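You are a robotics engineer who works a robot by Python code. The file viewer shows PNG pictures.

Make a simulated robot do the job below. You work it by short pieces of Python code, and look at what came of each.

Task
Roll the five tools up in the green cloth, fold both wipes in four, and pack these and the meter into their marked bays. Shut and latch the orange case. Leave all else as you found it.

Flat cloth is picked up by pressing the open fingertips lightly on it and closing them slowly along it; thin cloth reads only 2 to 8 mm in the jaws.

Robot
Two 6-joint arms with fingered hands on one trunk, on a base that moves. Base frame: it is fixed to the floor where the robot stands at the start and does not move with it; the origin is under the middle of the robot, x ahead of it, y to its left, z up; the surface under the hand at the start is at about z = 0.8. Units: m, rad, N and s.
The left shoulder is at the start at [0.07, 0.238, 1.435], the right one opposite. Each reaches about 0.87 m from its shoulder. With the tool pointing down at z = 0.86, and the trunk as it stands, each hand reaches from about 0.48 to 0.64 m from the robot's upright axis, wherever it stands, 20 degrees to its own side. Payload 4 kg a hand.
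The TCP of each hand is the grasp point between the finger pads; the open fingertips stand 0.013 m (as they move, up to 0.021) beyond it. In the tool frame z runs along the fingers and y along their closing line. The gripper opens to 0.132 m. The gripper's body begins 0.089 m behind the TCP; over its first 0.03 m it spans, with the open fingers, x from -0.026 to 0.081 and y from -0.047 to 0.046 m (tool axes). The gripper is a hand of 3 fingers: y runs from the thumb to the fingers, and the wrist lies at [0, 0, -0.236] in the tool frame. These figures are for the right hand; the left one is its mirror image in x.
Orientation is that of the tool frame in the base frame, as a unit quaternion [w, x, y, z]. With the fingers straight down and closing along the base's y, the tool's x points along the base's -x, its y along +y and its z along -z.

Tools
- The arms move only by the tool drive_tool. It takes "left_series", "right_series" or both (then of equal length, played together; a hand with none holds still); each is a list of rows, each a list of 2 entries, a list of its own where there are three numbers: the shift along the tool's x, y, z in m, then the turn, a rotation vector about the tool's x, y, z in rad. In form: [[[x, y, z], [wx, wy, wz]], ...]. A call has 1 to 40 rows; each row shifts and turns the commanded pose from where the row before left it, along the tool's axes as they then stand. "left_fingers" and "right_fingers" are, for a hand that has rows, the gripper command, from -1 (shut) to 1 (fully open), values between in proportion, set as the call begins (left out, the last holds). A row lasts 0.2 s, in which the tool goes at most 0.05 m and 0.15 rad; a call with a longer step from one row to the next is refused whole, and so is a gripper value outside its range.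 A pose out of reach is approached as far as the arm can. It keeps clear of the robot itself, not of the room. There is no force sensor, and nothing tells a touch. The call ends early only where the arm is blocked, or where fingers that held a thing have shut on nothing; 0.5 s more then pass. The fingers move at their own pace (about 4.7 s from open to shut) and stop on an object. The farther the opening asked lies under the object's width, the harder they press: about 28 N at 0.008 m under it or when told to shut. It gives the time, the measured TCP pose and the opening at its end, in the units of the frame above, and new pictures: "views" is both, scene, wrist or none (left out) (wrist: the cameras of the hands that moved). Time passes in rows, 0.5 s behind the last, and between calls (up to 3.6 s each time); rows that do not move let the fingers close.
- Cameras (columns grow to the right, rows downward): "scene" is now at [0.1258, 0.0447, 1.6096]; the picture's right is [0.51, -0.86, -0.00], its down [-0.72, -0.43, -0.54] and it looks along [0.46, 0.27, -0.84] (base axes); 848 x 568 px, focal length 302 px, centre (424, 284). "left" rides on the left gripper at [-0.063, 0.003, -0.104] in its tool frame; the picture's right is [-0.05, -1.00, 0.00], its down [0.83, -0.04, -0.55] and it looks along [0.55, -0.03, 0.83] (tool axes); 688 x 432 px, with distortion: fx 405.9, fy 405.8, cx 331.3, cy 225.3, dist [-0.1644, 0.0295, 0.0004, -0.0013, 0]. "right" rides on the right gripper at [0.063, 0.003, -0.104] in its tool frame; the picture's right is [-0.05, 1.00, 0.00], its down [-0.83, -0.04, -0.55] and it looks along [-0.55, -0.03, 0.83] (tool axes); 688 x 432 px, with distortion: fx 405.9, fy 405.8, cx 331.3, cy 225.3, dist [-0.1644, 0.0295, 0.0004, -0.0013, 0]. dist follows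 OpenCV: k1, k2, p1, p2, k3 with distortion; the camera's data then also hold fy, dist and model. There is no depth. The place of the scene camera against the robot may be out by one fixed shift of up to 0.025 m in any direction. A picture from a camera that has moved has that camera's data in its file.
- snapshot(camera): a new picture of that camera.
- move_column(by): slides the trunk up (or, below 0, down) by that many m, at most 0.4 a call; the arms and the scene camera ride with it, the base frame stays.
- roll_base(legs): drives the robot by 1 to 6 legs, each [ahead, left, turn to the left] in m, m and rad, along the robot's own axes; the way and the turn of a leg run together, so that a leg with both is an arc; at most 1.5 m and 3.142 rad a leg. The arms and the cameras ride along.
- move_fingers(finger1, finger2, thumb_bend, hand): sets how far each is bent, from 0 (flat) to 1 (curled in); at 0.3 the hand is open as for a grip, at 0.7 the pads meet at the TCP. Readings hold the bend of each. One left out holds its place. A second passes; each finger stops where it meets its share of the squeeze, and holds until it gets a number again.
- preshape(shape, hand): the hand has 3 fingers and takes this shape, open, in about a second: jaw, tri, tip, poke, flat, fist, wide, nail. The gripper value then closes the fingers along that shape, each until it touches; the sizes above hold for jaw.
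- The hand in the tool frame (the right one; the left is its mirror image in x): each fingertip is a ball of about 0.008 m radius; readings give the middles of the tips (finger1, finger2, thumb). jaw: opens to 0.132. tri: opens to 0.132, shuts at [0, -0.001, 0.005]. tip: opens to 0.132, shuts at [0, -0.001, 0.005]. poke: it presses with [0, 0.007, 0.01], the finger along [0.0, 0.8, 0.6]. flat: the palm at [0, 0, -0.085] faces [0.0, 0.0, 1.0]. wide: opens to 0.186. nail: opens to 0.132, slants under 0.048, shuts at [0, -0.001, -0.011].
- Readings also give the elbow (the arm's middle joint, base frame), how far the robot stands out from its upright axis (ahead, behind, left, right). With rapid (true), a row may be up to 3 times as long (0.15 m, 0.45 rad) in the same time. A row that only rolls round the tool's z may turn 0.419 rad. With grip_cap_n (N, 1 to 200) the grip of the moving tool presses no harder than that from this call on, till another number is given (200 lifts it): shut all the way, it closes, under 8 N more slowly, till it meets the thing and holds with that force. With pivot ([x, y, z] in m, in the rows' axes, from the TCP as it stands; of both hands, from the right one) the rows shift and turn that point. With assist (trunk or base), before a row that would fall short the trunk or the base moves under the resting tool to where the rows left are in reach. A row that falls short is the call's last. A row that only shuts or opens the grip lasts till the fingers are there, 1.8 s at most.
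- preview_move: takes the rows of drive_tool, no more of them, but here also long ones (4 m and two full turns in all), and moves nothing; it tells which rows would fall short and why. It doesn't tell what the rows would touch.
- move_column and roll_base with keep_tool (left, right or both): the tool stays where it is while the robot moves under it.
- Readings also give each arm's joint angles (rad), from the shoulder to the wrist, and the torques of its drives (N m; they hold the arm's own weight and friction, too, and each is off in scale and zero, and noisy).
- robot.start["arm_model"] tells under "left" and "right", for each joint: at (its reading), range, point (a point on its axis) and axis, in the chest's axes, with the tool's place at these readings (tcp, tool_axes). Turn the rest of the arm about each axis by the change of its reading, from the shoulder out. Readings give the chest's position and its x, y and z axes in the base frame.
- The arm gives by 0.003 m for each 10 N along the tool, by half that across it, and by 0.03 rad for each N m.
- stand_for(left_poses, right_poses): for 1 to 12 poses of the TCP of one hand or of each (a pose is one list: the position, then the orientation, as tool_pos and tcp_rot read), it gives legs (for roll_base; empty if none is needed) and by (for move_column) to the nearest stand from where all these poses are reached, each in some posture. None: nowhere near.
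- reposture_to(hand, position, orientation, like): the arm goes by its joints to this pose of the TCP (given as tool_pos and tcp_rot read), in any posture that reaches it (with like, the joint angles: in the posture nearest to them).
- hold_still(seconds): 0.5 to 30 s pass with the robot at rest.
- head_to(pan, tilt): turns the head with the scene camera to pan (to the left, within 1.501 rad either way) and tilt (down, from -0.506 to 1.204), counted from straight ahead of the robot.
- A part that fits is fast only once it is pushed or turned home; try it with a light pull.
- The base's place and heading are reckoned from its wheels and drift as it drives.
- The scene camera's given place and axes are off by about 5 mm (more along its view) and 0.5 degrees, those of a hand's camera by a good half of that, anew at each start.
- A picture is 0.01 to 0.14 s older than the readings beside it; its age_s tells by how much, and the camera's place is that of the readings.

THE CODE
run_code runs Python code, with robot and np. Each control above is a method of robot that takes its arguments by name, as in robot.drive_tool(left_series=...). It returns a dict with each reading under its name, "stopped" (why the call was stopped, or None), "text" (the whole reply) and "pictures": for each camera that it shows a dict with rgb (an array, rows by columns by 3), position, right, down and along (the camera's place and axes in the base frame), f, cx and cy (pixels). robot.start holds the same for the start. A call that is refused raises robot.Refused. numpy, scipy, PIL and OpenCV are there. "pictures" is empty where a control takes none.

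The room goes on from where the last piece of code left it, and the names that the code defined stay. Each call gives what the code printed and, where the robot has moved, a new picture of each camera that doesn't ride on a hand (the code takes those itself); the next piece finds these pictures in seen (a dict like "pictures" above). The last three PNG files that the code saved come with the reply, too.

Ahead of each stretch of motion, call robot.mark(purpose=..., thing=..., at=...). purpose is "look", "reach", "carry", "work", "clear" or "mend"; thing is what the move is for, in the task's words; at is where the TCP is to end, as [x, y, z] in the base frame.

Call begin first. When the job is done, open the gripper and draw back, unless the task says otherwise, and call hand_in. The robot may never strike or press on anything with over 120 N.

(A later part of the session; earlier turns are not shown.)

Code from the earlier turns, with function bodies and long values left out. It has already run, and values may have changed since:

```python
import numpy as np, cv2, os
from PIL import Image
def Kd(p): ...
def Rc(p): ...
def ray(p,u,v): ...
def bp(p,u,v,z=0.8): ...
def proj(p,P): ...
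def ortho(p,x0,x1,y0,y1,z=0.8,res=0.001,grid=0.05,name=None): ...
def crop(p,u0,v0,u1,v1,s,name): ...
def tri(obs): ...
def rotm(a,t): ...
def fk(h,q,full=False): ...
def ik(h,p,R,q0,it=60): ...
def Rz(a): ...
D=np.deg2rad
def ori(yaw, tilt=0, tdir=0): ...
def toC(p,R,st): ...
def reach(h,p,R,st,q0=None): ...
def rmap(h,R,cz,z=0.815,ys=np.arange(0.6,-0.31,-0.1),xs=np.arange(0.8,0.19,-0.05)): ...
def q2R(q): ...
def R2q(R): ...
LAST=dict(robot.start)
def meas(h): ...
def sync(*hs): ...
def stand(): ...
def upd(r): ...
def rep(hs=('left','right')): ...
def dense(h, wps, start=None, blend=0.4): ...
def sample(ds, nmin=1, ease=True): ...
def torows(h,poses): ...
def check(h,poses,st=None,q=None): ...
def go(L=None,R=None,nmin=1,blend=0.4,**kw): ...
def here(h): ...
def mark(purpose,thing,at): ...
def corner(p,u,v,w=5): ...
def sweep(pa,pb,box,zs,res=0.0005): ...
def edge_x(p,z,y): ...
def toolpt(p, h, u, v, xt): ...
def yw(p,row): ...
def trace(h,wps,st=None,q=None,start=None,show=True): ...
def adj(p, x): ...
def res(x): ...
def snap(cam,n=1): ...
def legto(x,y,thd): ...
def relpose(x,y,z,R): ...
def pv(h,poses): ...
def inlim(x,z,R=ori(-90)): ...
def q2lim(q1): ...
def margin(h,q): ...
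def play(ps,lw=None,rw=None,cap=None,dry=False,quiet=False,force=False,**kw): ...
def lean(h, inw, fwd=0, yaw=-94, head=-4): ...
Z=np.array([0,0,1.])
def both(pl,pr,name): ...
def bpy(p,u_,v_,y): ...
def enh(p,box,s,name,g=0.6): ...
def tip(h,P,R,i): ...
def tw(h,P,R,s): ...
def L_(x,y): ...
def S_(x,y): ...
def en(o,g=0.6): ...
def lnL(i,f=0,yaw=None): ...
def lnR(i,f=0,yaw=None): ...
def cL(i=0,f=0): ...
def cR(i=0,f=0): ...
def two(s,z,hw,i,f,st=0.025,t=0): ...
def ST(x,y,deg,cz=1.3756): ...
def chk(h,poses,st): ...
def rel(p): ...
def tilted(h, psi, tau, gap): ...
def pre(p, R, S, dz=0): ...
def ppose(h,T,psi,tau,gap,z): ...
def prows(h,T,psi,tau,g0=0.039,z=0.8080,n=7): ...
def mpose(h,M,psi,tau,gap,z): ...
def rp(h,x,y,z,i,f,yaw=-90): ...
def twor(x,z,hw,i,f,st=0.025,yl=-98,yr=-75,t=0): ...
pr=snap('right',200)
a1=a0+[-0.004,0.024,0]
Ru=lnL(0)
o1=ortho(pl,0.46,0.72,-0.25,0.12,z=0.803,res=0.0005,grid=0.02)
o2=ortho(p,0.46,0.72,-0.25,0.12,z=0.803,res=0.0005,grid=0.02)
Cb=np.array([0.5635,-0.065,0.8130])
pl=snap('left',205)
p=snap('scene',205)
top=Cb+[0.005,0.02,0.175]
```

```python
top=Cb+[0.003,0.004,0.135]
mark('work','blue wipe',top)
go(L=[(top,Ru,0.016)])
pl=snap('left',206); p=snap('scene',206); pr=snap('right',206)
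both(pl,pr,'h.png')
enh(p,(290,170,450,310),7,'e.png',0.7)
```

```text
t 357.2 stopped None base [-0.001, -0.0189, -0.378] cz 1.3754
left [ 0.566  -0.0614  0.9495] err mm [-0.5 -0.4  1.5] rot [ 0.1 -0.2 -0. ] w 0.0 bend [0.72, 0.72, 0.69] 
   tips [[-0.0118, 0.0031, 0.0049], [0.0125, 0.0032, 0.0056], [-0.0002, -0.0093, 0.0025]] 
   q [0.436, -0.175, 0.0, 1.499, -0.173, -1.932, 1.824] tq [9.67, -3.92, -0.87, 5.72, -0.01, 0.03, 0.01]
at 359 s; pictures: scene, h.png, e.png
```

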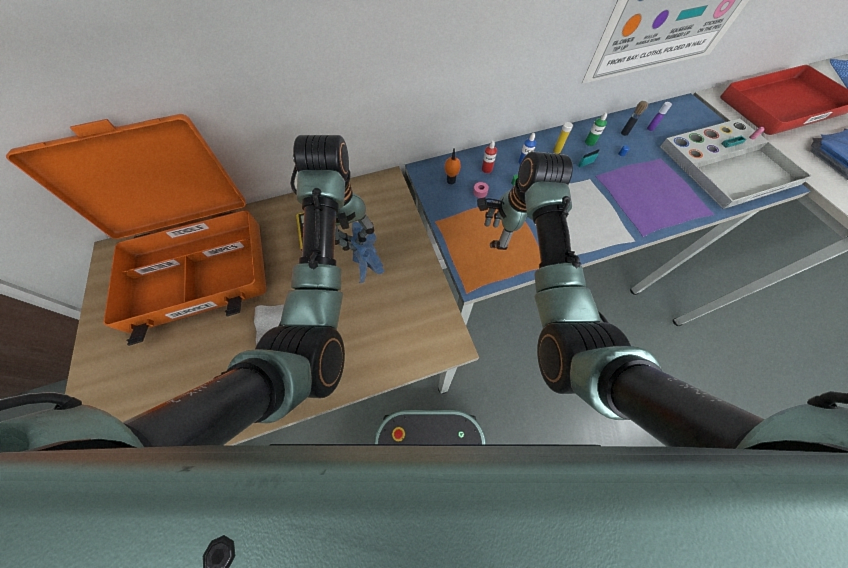

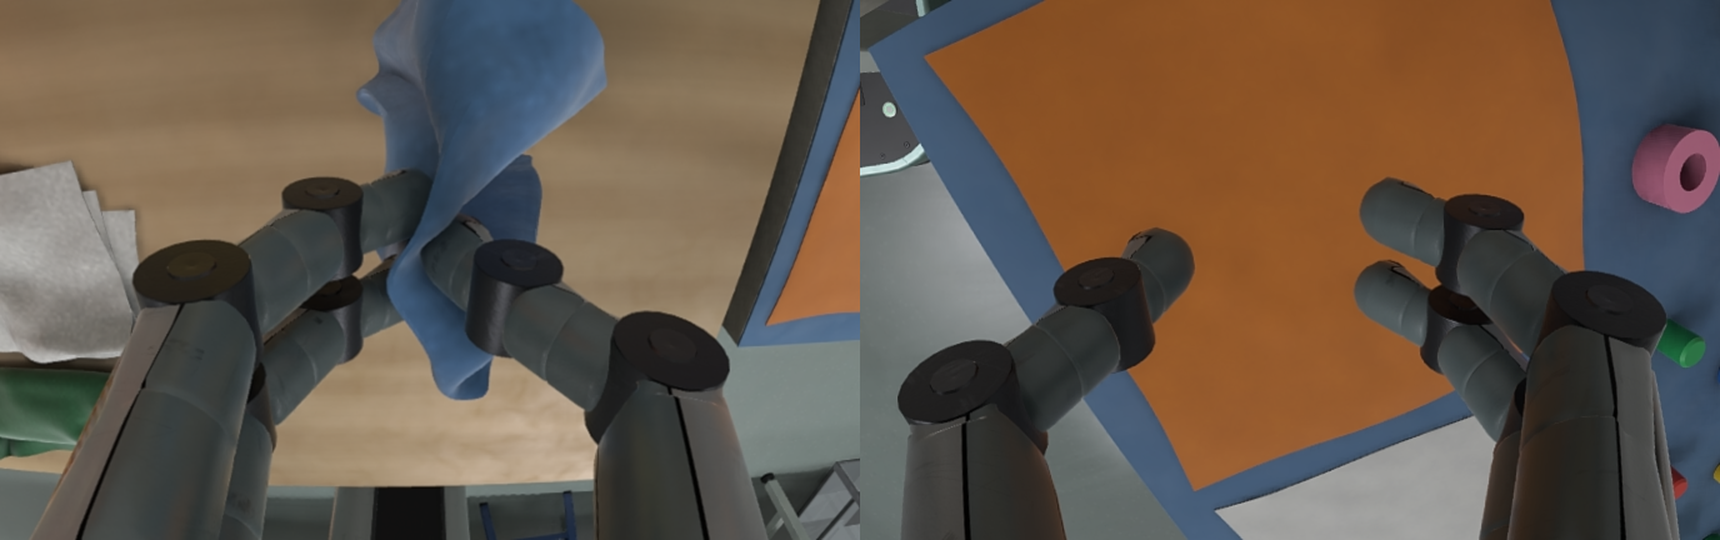

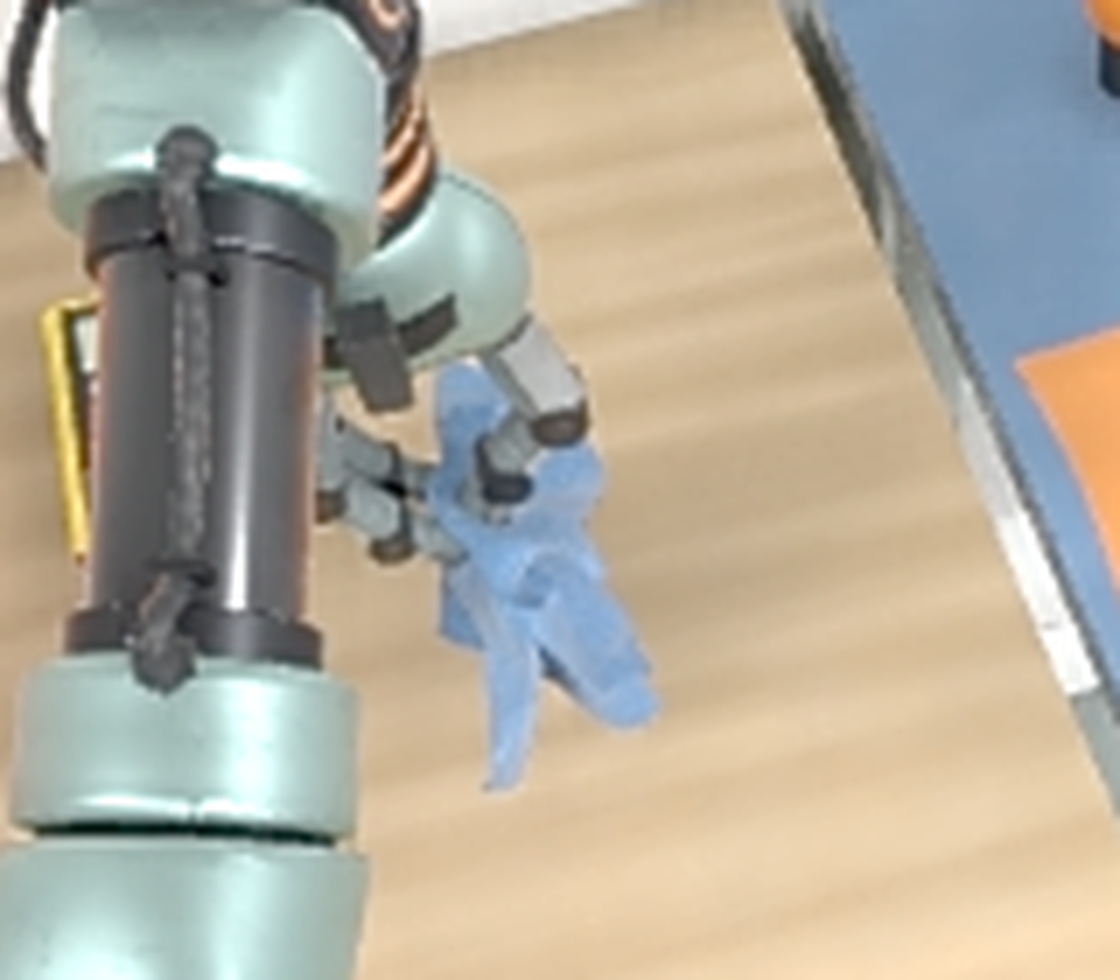

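```python
print(LAST['text'][:1500])
ortho(p,0.5,0.95,0.1,0.65,z=0.868,res=0.0006,grid=0.05,name='o.png')
enh(p,(340,330,520,450),7,'e.png',0.7)
x0,y0,t0=LAST['robot x, y, heading']
for z in (0.2,0.3):
    for uv in [(376,443),(378,425),(395,412),(430,411),(466,412),(483,425),(485,443)]:
        P=bp(p,*uv,z); print(z,uv,(Rz(-t0)@(P-[x0,y0,0])).round(3))
print(bp(p,443,392,0.0))
```

```text
time_s: 357.2
left_tool_pos: [0.566, -0.0614, 0.9495]
left_tcp_rot: [0.002, 0.07, 0.998, 0.001]
left_width: 0.0
left_shape: jaw
left_bend: [0.72, 0.72, 0.69]
left_fingertips: [[-0.0118, 0.0031, 0.0049], [0.0125, 0.0032, 0.0056], [-0.0002, -0.0093, 0.0025]]
left_joint angles: [0.436, -0.175, 0.0, 1.499, -0.173, -1.932, 1.824]
left_joint torques: [9.67, -3.92, -0.87, 5.72, -0.01, 0.03, 0.01]
left_elbow: [0.2821, 0.061, 1.103]
right_tool_pos: [0.4923, -0.3913, 0.9054]
right_tcp_rot: [0.022, 0.817, 0.564, 0.121]
right_width: 0.04
right_shape: jaw
right_bend: [0.58, 0.58, 0.58]
right_fingertips: [[0.0121, 0.0273, 0.0049], [-0.012, 0.0282, 0.0055], [0.0005, -0.0291, 0.0033]]
right_joint angles: [0.449, -0.084, 0.0, 1.328, 0.096, -1.597, 0.023]
right_joint torques: [20.14, -0.55, 0.17, 5.27, 0.21, 0.15, -0.01]
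right_elbow: [0.141, -0.305, 1.101]
left joints allow a turn about the tool's z of: [4.712, -1.047]
trunk travel left (down, up): [-0.821, 0.119]
robot x, y, heading: [-0.001, -0.0189, -0.378]
stands out: [0.65, 0.26, 0.3, 0.3]
chest position: [0.0043, -0.0233, 1.3754]
chest axes: [[0.9285, -0.3714, -0.0029], [0.3714, 0.9285, 0.0], [0.0027, -0.0011, 1.0]]
head pan, tilt: [0.0, 1.101]
0.2 (376, 443) [0.109 0.186 0.2  ]
0.2 (378, 425) [0.174 0.183 0.2  ]
0.2 (395, 412) [0.222 0.116 0.2  ]
0.2 (430, 411) [ 0.225 -0.027  0.2  ]
0.2 (466, 412) [ 0.221 -0.175  0.2  ]
0.2 (483, 425) [ 0.173 -0.24   0.2  ]
0.2 (485, 443) [ 0.109 -0.242  0.2  ]
0.3 (376, 443) [0.111 0.172 0.3  ]
0.3 (378, 425) [0.171 0.169 0.3  ]
0.3 (395, 412) [0.215 0.107 0.3  ]
0.3 (430, 411) [ 0.218 -0.026  0.3  ]
0.3 (466, 412) [ 0.215 -0.162  0.3  ]
0.3 (483, 425) [ 0.17  -0.223  0.3  ]
0.3 (485, 443) [ 0.11  -0.224  0.3  ]
[ 0.26495406 -0.22668703  0.        ]
at 359 s; pictures: o.png, e.png
```

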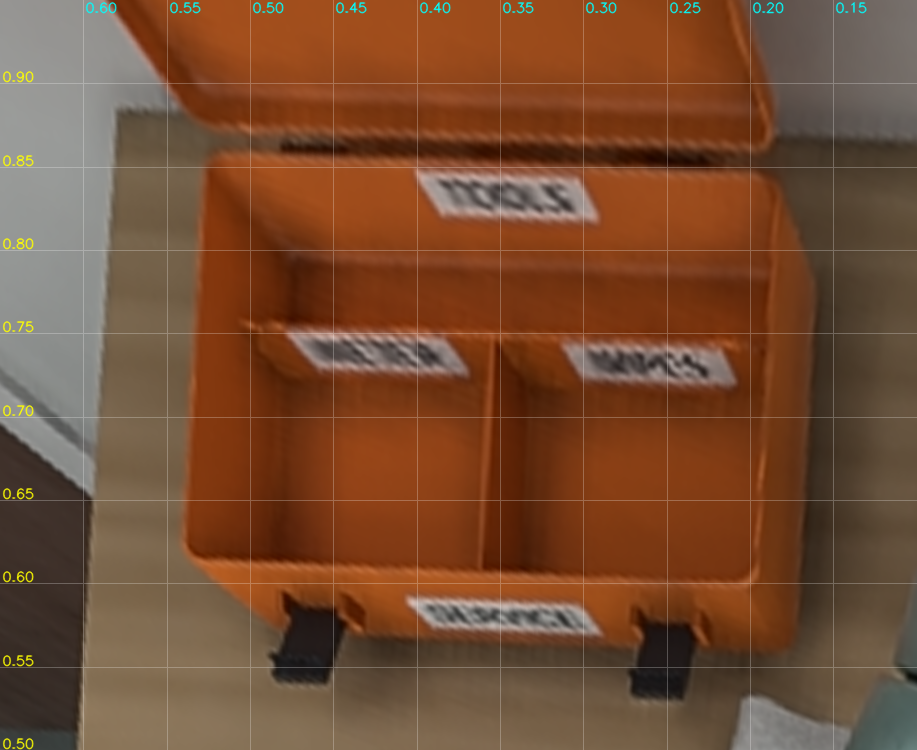

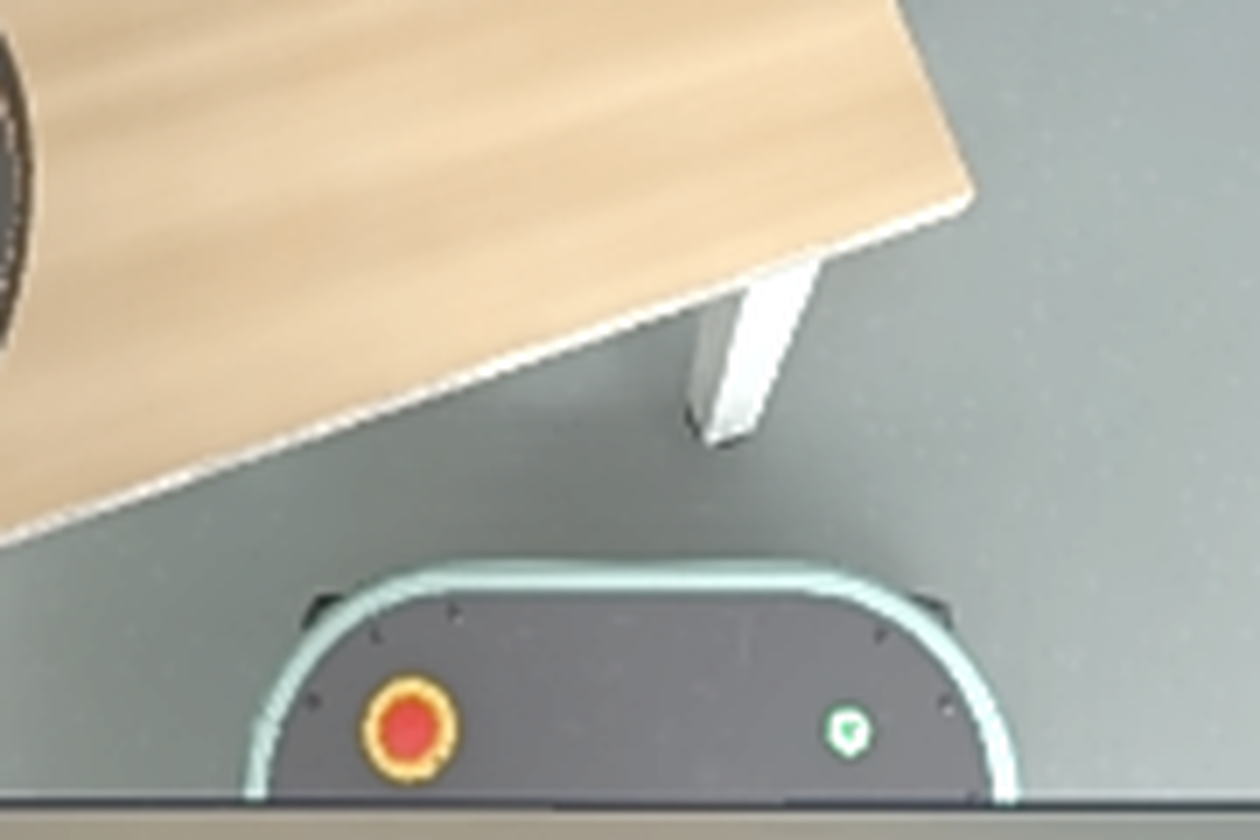

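```python
HD=-3
path=[((0.683,0.14,0.95),lnL(0)),((0.688,0.235,0.93),lnL(15)),((0.690,0.28,0.89),lnL(30)),((0.692,0.31,0.86),lnL(35)),((0.692,0.31,0.84),lnL(25)),((0.69,0.30,0.96),lnL(10))]
x0,y0,t0=LAST['robot x, y, heading']; rel=Rz(-t0)@(meas('left')[0]-[x0,y0,0]); relR=Rz(-t0)@(meas('right')[0]-[x0,y0,0]); print(rel,relR)
for S in [(0.12,0.10,-12),(0.12,0.12,-15),(0.13,0.09,-10),(0.13,0.07,-8),(0.125,0.12,-12),(0.14,0.05,-5)]:
    print(S,(np.array([S[0],S[1],0])+Rz(D(S[2]))@rel).round(3),(np.array([S[0],S[1],0])+Rz(D(S[2]))@relR).round(3),chk('left',path,ST(*S)))
wp=[((0.49,0.215,0.815),lnL(0)),((0.49,0.215,0.95),lnL(0))]
for S in [(0.12,0.10,-12),(0.05,0.05,-5),(0.0,0.05,-5),(0.03,0.08,-10),(0.0,0.10,-12)]:
    print('white',S,chk('left',wp,ST(*S)))
```

```text
[0.54265757 0.16975868 0.9495    ] [ 0.59591414 -0.1640518   0.9054    ]
(0.12, 0.1, -12) [0.686 0.153 0.95 ] [ 0.669 -0.184  0.905] ([(0.0, -0.01), (0.0, 0.18), (0.0, 0.41), (0.0, 0.49), (0.0, 0.5), (0.0, 0.1)], array([ 0.35,  0.34,  0.  ,  1.59,  0.53, -1.91,  1.8 ]))
(0.12, 0.12, -15) [0.688 0.144 0.95 ] [ 0.653 -0.193  0.905] ([(0.0, 0.01), (0.0, 0.19), (0.0, 0.45), (0.0, 0.53), (0.0, 0.52), (0.0, 0.11)], array([ 0.31,  0.38,  0.  ,  1.65,  0.57, -1.9 ,  1.87]))
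(0.13, 0.09, -10) [0.694 0.163 0.95 ] [ 0.688 -0.175  0.905] ([(0.0, -0.05), (0.0, 0.16), (0.0, 0.39), (0.0, 0.48), (0.0, 0.48), (0.0, 0.08)], array([ 0.35,  0.31,  0.  ,  1.6 ,  0.5 , -1.93,  1.77]))
(0.13, 0.07, -8) [0.691 0.163 0.95 ] [ 0.697 -0.175  0.905] ([(0.0, -0.04), (0.0, 0.16), (0.0, 0.38), (0.0, 0.46), (0.0, 0.48), (0.0, 0.08)], array([ 0.38,  0.31,  0.  ,  1.56,  0.49, -1.92,  1.72]))
(0.125, 0.12, -12) [0.691 0.173 0.95 ] [ 0.674 -0.164  0.905] ([(0.0, -0.06), (0.0, 0.17), (0.0, 0.41), (0.0, 0.5), (0.0, 0.49), (0.0, 0.08)], array([ 0.35,  0.29,  0.  ,  1.62,  0.48, -1.93,  1.81]))
(0.14, 0.05, -5) [0.695 0.172 0.95 ] [ 0.719 -0.165  0.905] ([(0.0, -0.08), (0.0, 0.15), (0.0, 0.35), (0.0, 0.43), (0.0, 0.46), (0.0, 0.07)], array([ 0.4 ,  0.28,  0.  ,  1.54,  0.46, -1.93,  1.67]))
white (0.12, 0.1, -12) ([(0.0, -0.03), (0.005, -0.17)], array([-0.18, -0.35,  0.  ,  2.24, -0.38, -2.01,  1.49]))
white (0.05, 0.05, -5) ([(0.0, 0.06), (0.021, 0.0)], array([ 0.09, -0.16,  0.  ,  1.97, -0.18, -2.01,  1.53]))
white (0.0, 0.05, -5) ([(0.0, 0.09), (0.008, 0.0)], array([ 0.24, -0.12,  0.  ,  1.79, -0.12, -2.01,  1.58]))
white (0.03, 0.08, -10) ([(0.0, 0.09), (0.022, 0.0)], array([ 0.11, -0.12,  0.  ,  1.96, -0.13, -2.01,  1.64]))
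white (0.0, 0.1, -12) ([(0.0, 0.11), (0.015, 0.0)], array([ 0.18, -0.1 ,  0.  ,  1.86, -0.11, -2.01,  1.7 ]))
at 359 s; pictures: none, as the robot has not moved
```

```python
S5=(0.12,0.12,-15)
mark('carry','blue wipe',(0.688,0.144,0.95))
r=upd(robot.roll_base(legs=[legto(*S5)])); sync(); rep(['left'])
p=snap('scene',207); pl=snap('left',207); pr=snap('right',207)
a=ortho(p,0.5,0.9,0.0,0.6,z=0.868,res=0.0007)
b=ortho(pl,0.5,0.9,0.0,0.6,z=0.868,res=0.0007)
Image.fromarray(np.hstack([a,b])).save('o.png')
both(pl,pr,'h.png')
```

```text
t 360.7 stopped None base [0.1212, 0.1139, -0.258] cz 1.3754
left [0.6887 0.1428 0.949 ] err mm [0. 0. 0.] rot [0. 0. 0.] w 0.0 bend [0.72, 0.72, 0.69] 
   tips [[-0.0118, 0.0031, 0.0049], [0.0125, 0.0032, 0.0056], [-0.0002, -0.0093, 0.0025]] 
   q [0.438, -0.171, 0.0, 1.497, -0.164, -1.932, 1.826] tq [8.99, -4.0, -0.77, 6.4, 0.06, 0.02, -0.02]
at 362 s; pictures: scene, o.png, h.png
```

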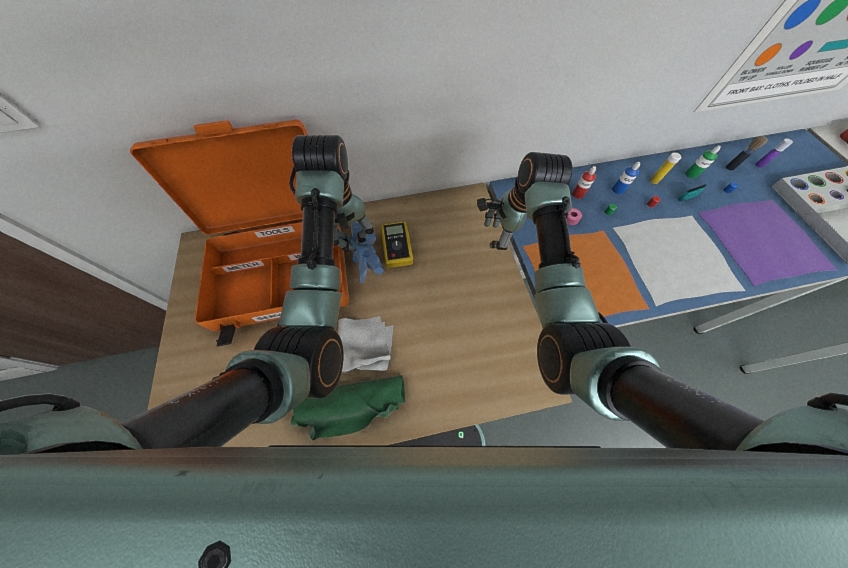

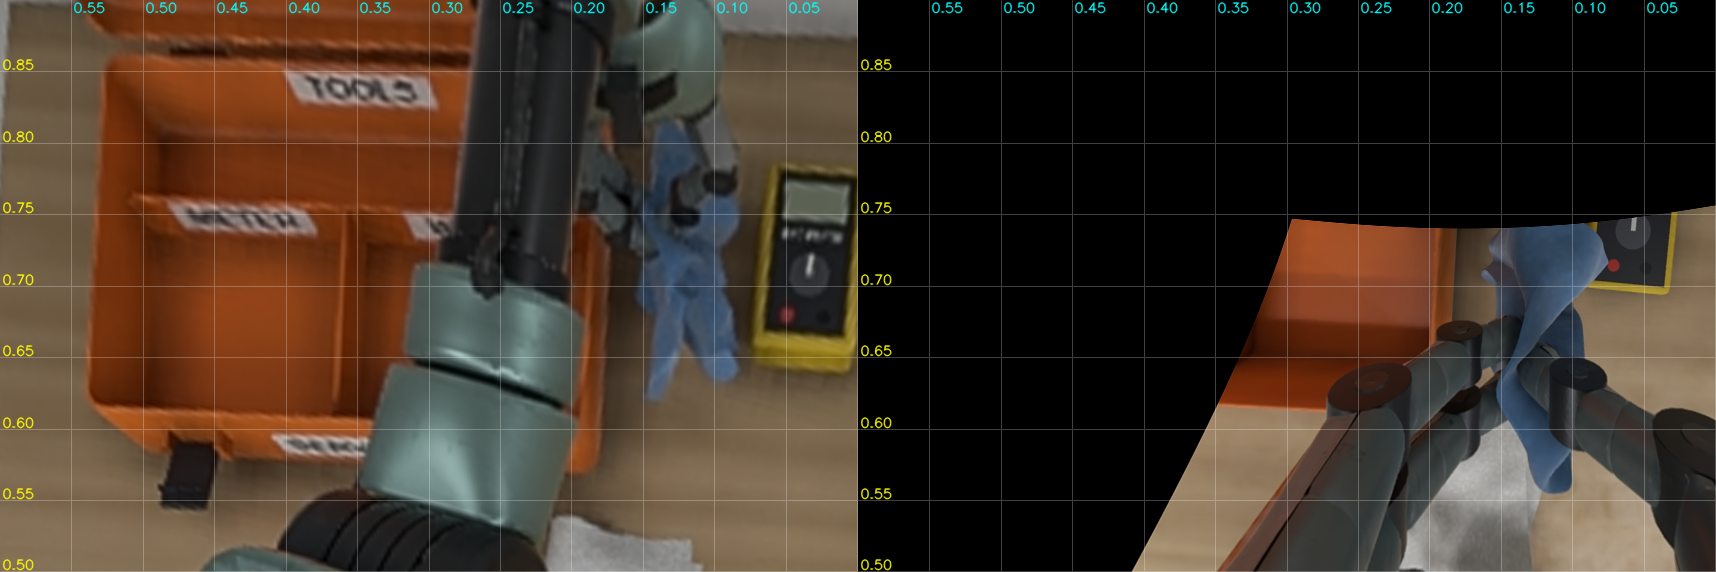

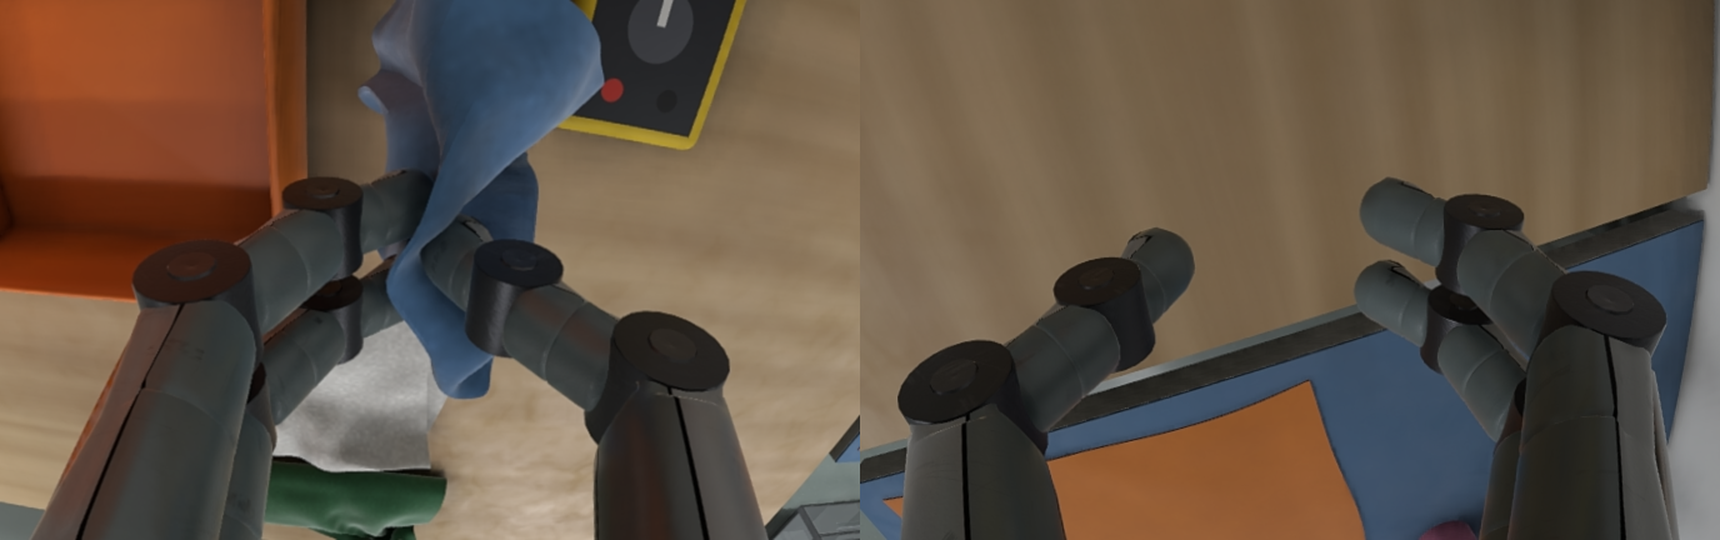

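```python
HD=-3
mark('carry','blue wipe',(0.691,0.305,0.858))
go(L=[((0.688,0.19,0.93),lnL(8),0.018),((0.689,0.262,0.895),lnL(30),0.018)])
p=snap('scene',208); pl=snap('left',208)
Image.fromarray(pl['rgb']).resize((1376,864),Image.LANCZOS).save('h.png')
enh(p,(230,190,420,330),6,'e.png',0.7)
```

```text
t 363.9 stopped None base [0.1212, 0.1138, -0.258] cz 1.3754
left [0.6886 0.2624 0.8951] err mm [-0.4  0.4  0.1] rot [-0.2  0.  -0.1] w 0.0 bend [0.72, 0.72, 0.69] 
   tips [[-0.0118, 0.0031, 0.0049], [0.0125, 0.0032, 0.0056], [-0.0002, -0.0093, 0.0025]] 
   q [0.234, 0.433, 0.0, 1.415, 0.942, -1.576, 1.738] tq [7.14, 8.52, -0.85, 6.13, 0.39, 0.29, 0.0]
at 364 s; pictures: scene, h.png, e.png
```

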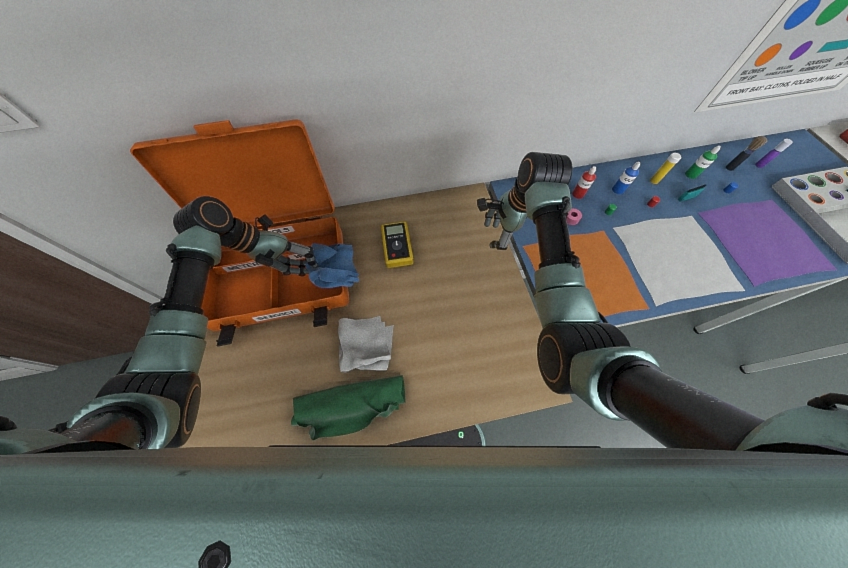

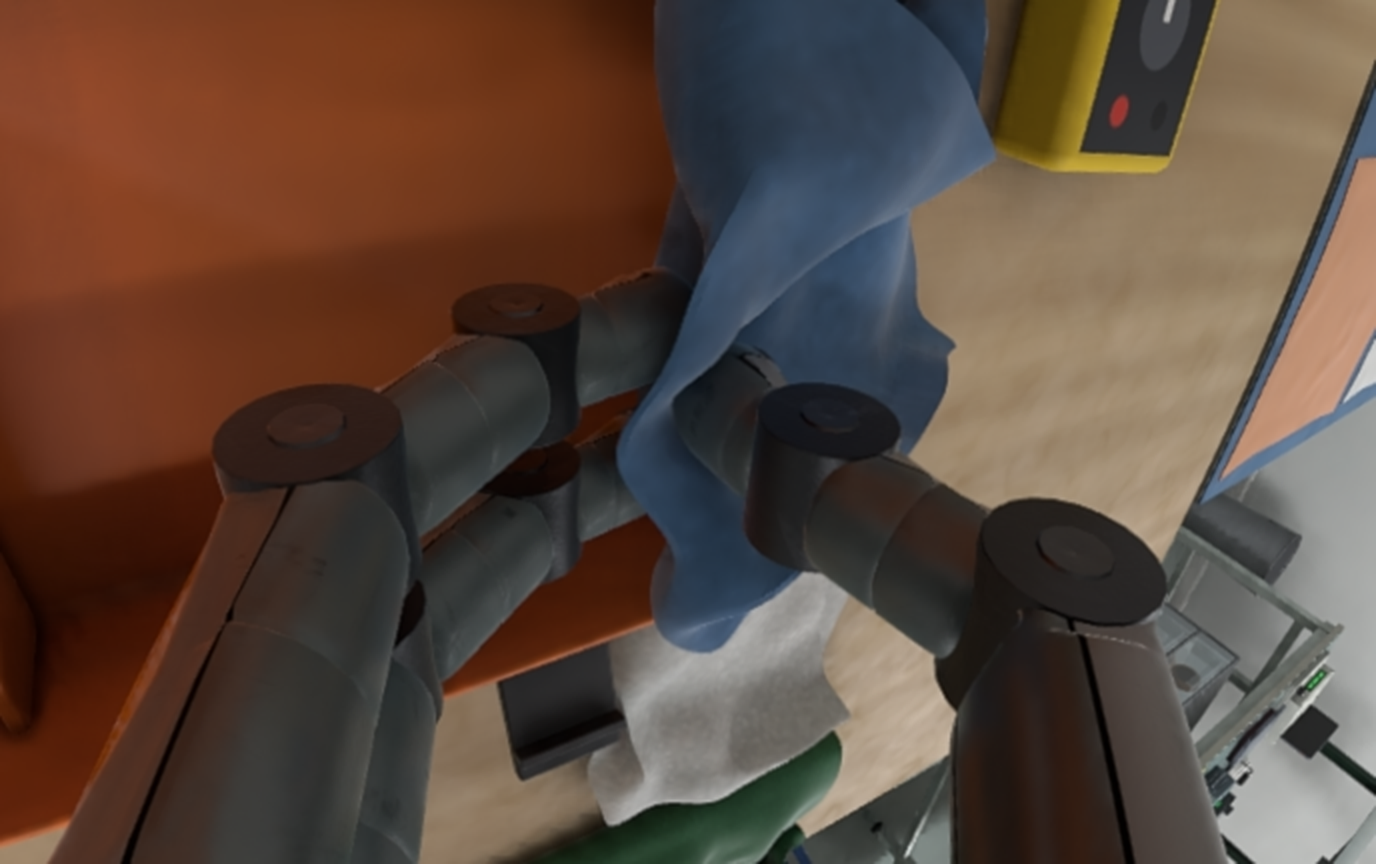

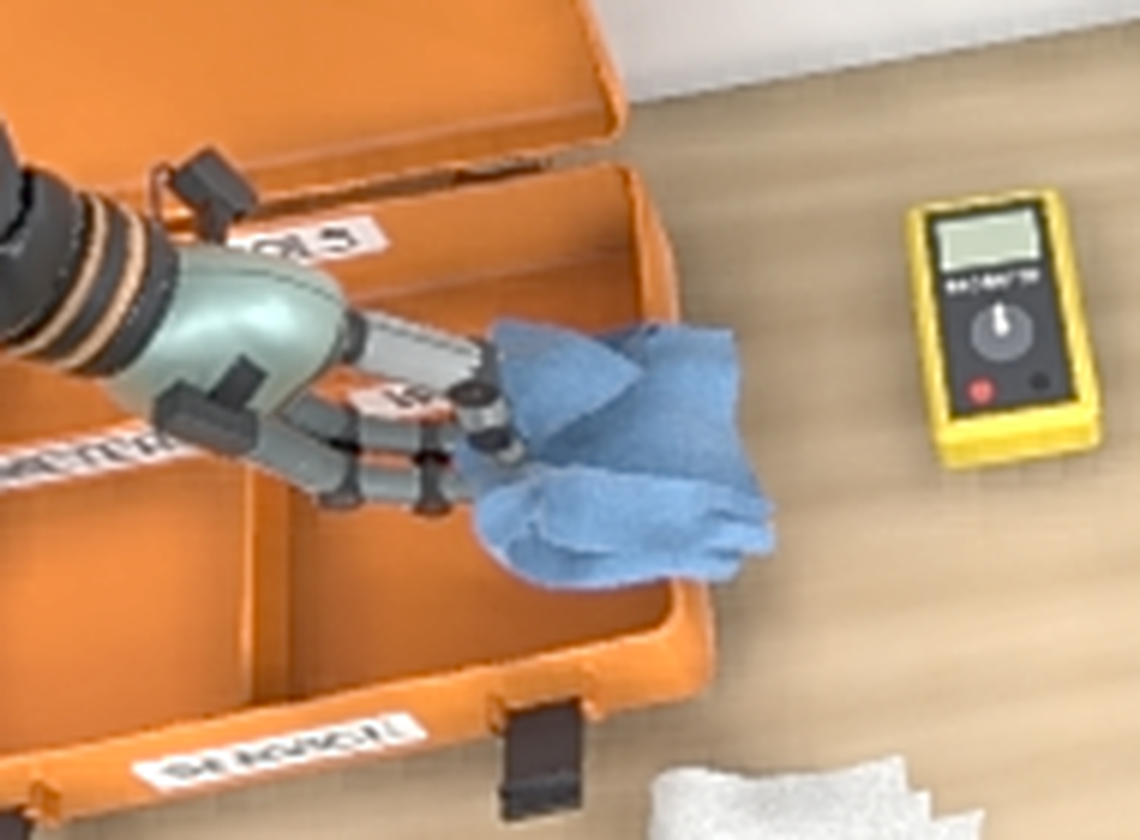

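```python
go(L=[((0.690,0.295,0.872),lnL(33),0.014),((0.691,0.316,0.860),lnL(33),0.012)])
p=snap('scene',209); pl=snap('left',209)
Image.fromarray(pl['rgb']).resize((1376,864),Image.LANCZOS).save('h.png')
enh(p,(230,190,420,330),6,'e.png',0.7)
```

```text
t 365.9 stopped None base [0.1212, 0.1138, -0.258] cz 1.3754
left [0.6907 0.3161 0.8604] err mm [-0.3  0.1  0.4] rot [-0.  -0.1 -0.1] w 0.0 bend [0.72, 0.72, 0.69] 
   tips [[-0.0118, 0.0031, 0.0049], [0.0125, 0.0032, 0.0056], [-0.0002, -0.0093, 0.0025]] 
   q [0.23, 0.524, 0.0, 1.213, 1.089, -1.482, 1.548] tq [7.46, 11.72, -0.75, 5.06, 0.41, 0.21, -0.04]
at 366 s; pictures: scene, h.png, e.png
```

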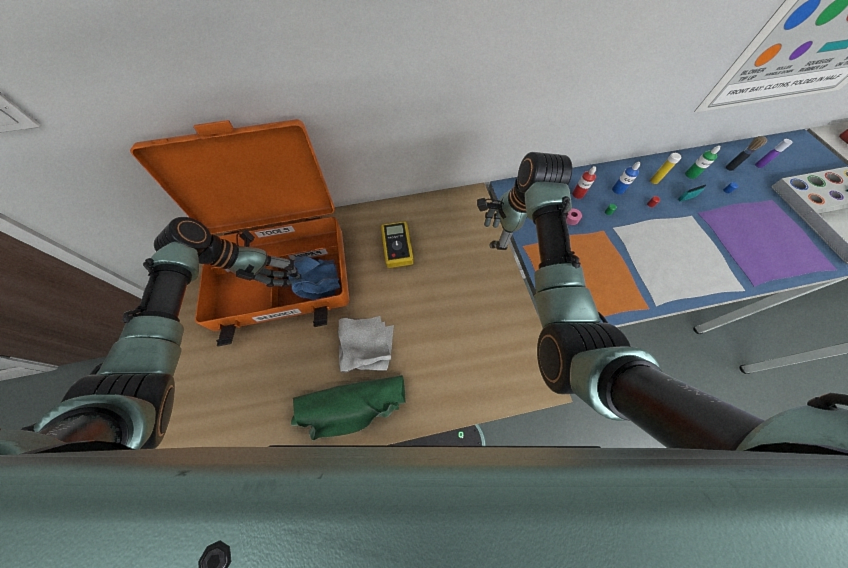

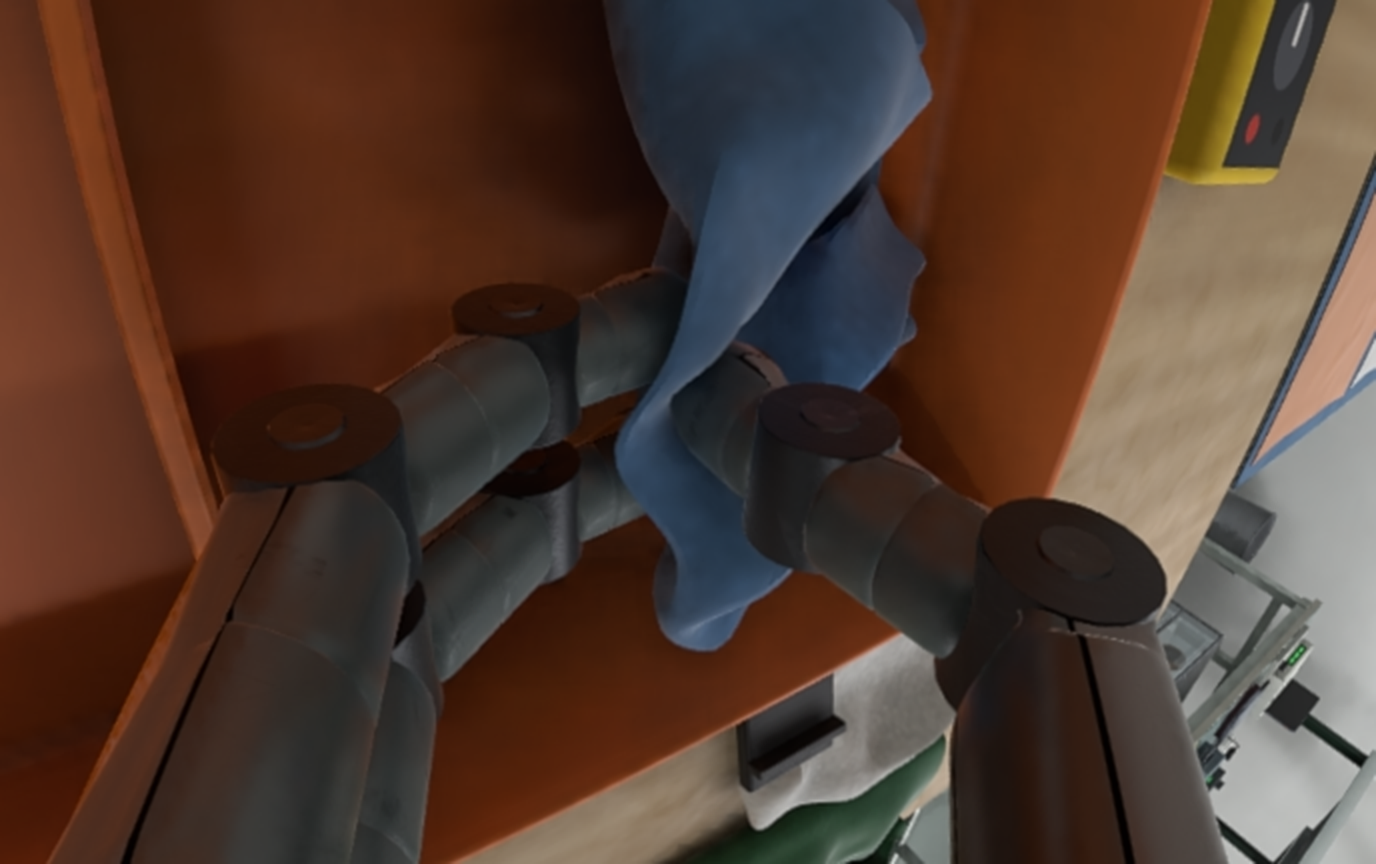

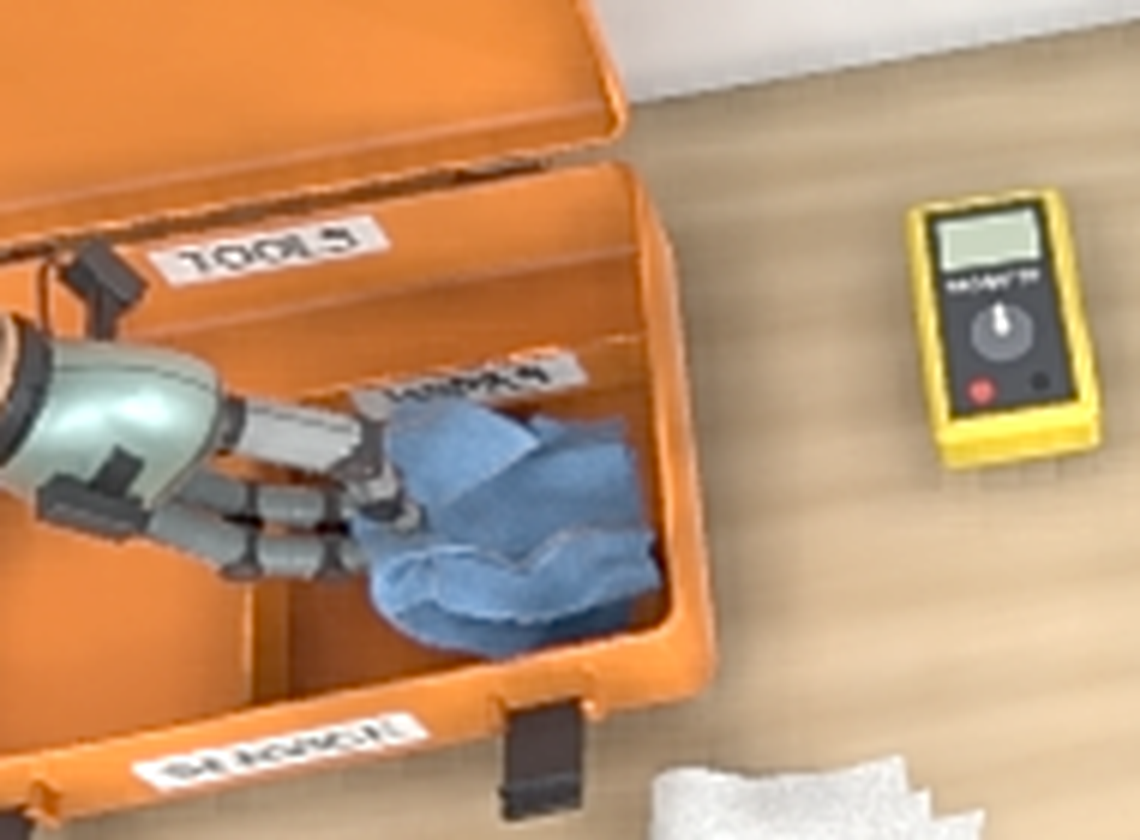

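```python
P1=np.array([0.691,0.322,0.853]); R1=lnL(28)
go(L=[(P1,R1,0.01)])
mark('clear','blue wipe',(0.69,0.35,0.93))
play({'left':[(P1,R1)]*5},lw=0.028)
go(L=[(P1+[0,0.022,0.022],R1,0.012),((0.69,0.355,0.925),lnL(22),0.025)])
p=snap('scene',210); pl=snap('left',210)
Image.fromarray(pl['rgb']).resize((1376,864),Image.LANCZOS).save('h.png')
enh(p,(230,190,420,330),6,'e.png',0.7)
```

```text
t 366.5 stopped None base [0.1212, 0.1138, -0.258] cz 1.3754
left [0.6913 0.3224 0.8535] err mm [0.3 0.4 0.5] rot [-0.1 -0.2 -0.1] w 0.0 bend [0.72, 0.72, 0.69] 
   tips [[-0.0118, 0.0031, 0.0049], [0.0125, 0.0032, 0.0056], [-0.0002, -0.0093, 0.0025]] 
   q [0.229, 0.506, 0.0, 1.241, 0.986, -1.489, 1.581] tq [6.92, 10.84, -0.88, 5.85, 0.39, 0.24, 0.0]
t 368.4 stopped None base [0.1212, 0.1138, -0.258] cz 1.3754
left [0.6912 0.3223 0.8534] err mm [0.2 0.3 0.4] rot [-0.3 -0.2 -0.1] w 0.0282 bend [0.61, 0.62, 0.62] 
   tips [[-0.0115, 0.0223, 0.0053], [0.0119, 0.022, 0.0042], [-0.0005, -0.0234, 0.0036]] 
   q [0.229, 0.506, 0.0, 1.241, 0.986, -1.489, 1.581] tq [7.15, 10.97, -0.87, 5.56, 0.43, 0.12, -0.02]
t 370.1 stopped None base [0.1212, 0.1138, -0.258] cz 1.3754
left [0.6898 0.3562 0.9249] err mm [-0.2  1.2 -0.1] rot [ 0.2 -0.1 -0. ] w 0.0282 bend [0.61, 0.62, 0.62] 
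   tips [[-0.0115, 0.0223, 0.0053], [0.0119, 0.022, 0.0042], [-0.0005, -0.0234, 0.0036]] 
   q [0.199, 0.644, 0.0, 1.48, 1.011, -1.628, 1.759] tq [7.01, 11.95, -0.9, 5.36, 0.29, 0.18, 0.01]
at 370 s; pictures: scene, h.png, e.png
```

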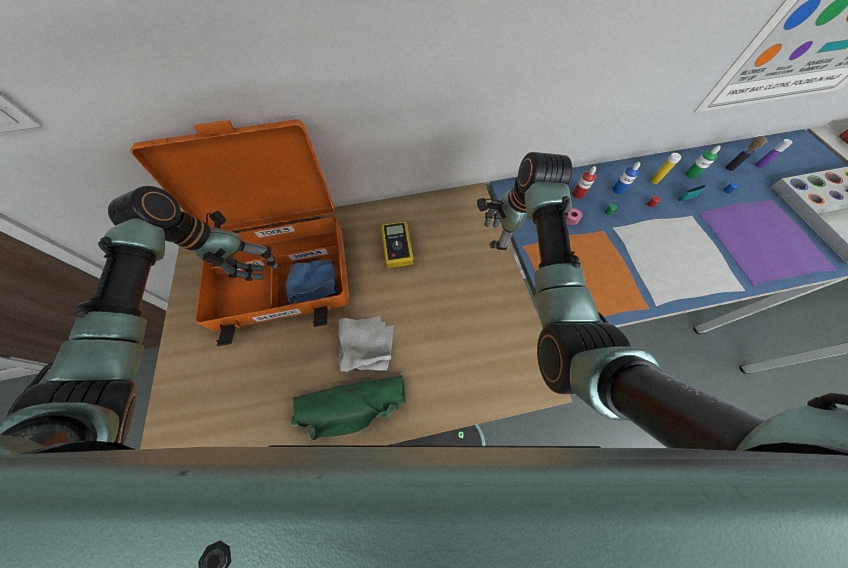

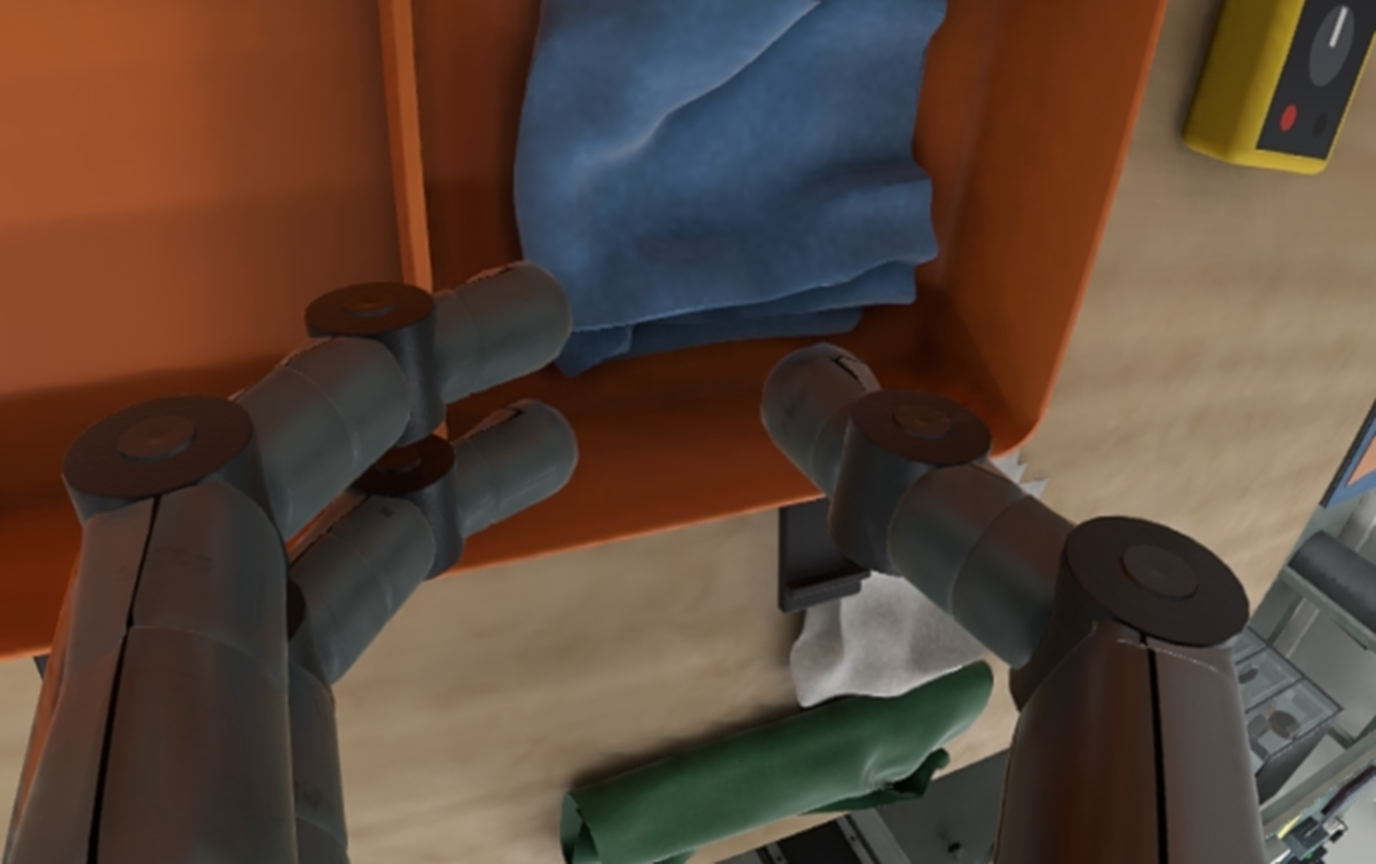

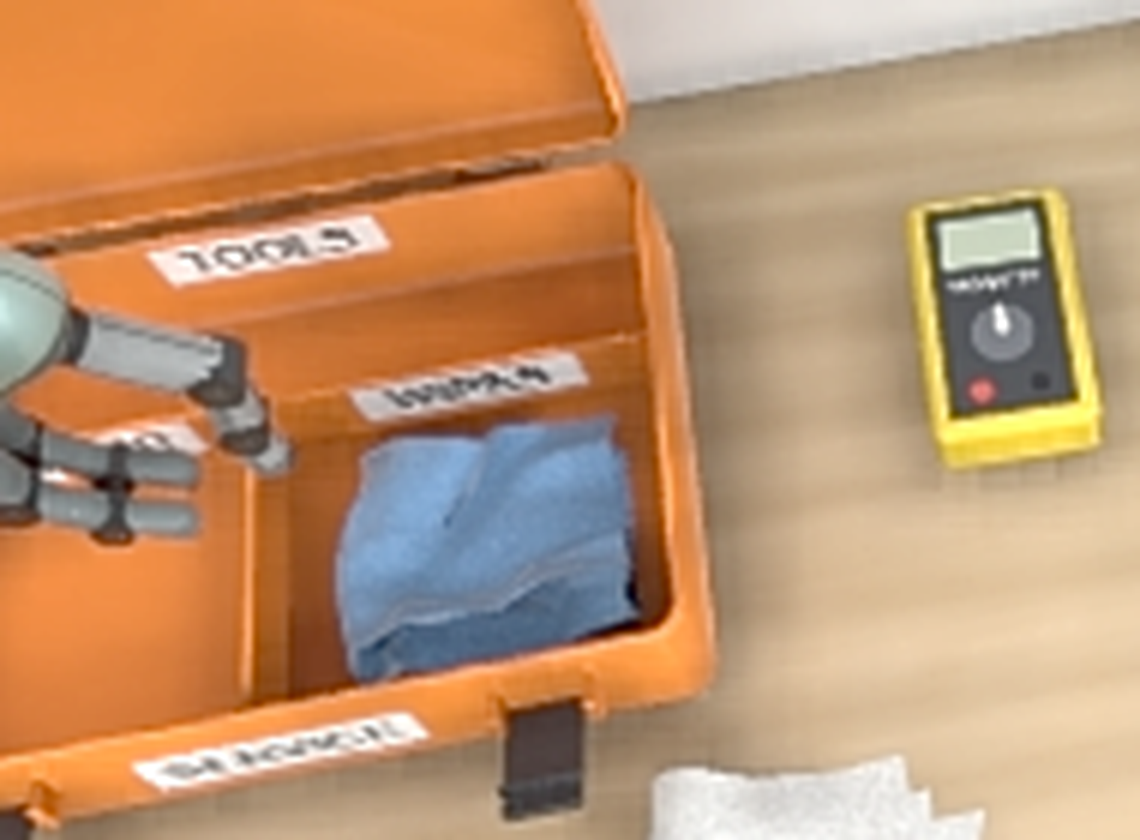

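```python
a=ortho(p,0.28,0.80,0.03,0.42,z=0.805,res=0.0005,grid=0.02,name='o.png')
HD=-3
def wpath(f=0):
    return [((0.49,0.235,0.88),lnL(10,f)),((0.49,0.225,0.8145),lnL(3,f)),((0.50,0.19,0.90),lnL(12,f)),((0.58,0.15,0.935),lnL(15,f)),((0.685,0.15,0.935),lnL(12,f)),((0.689,0.262,0.895),lnL(25,f)),((0.691,0.325,0.87),lnL(20,f)),((0.691,0.335,0.85),lnL(5,f)),((0.69,0.335,0.92),lnL(8,f))]
for S in [(0.1212,0.1138,-14.8),(0.09,0.10,-12),(0.08,0.09,-12),(0.07,0.12,-15),(0.06,0.10,-10),(0.08,0.12,-18),(0.08,0.06,-8)]:
    o,q=chk('left',wpath(),ST(*S)); print(S,o)
```

```text
(0.1212, 0.1138, -14.8) [(0.0, 0.23), (0.0, 0.07), (0.0, 0.06), (0.0, 0.06), (0.0, 0.15), (0.0, 0.38), (0.0, 0.43), (0.0, 0.38), (0.0, 0.22)]
(0.09, 0.1, -12) [(0.0, 0.2), (0.0, 0.09), (0.0, 0.09), (0.0, 0.07), (0.0, 0.18), (0.0, 0.38), (0.0, 0.43), (0.0, 0.42), (0.0, 0.23)]
(0.08, 0.09, -12) [(0.0, 0.21), (0.0, 0.14), (0.0, 0.13), (0.0, 0.09), (0.0, 0.21), (0.0, 0.39), (0.0, 0.44), (0.0, 0.44), (0.0, 0.25)]
(0.07, 0.12, -15) [(0.0, 0.21), (0.0, 0.11), (0.0, 0.12), (0.0, 0.11), (0.0, 0.23), (0.0, 0.41), (0.0, 0.45), (0.0, 0.44), (0.0, 0.25)]
(0.06, 0.1, -10) [(0.0, 0.19), (0.0, 0.08), (0.0, 0.07), (0.0, 0.05), (0.0, 0.2), (0.0, 0.41), (0.0, 0.47), (0.0, 0.48), (0.0, 0.28)]
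(0.08, 0.12, -18) [(0.0, 0.25), (0.0, 0.17), (0.0, 0.16), (0.0, 0.1), (0.0, 0.2), (0.0, 0.42), (0.0, 0.47), (0.0, 0.43), (0.0, 0.27)]
(0.08, 0.06, -8) [(0.0, 0.2), (0.0, 0.15), (0.0, 0.12), (0.0, 0.08), (0.0, 0.21), (0.0, 0.38), (0.0, 0.44), (0.0, 0.46), (0.0, 0.26)]
at 370 s; pictures: o.png
```

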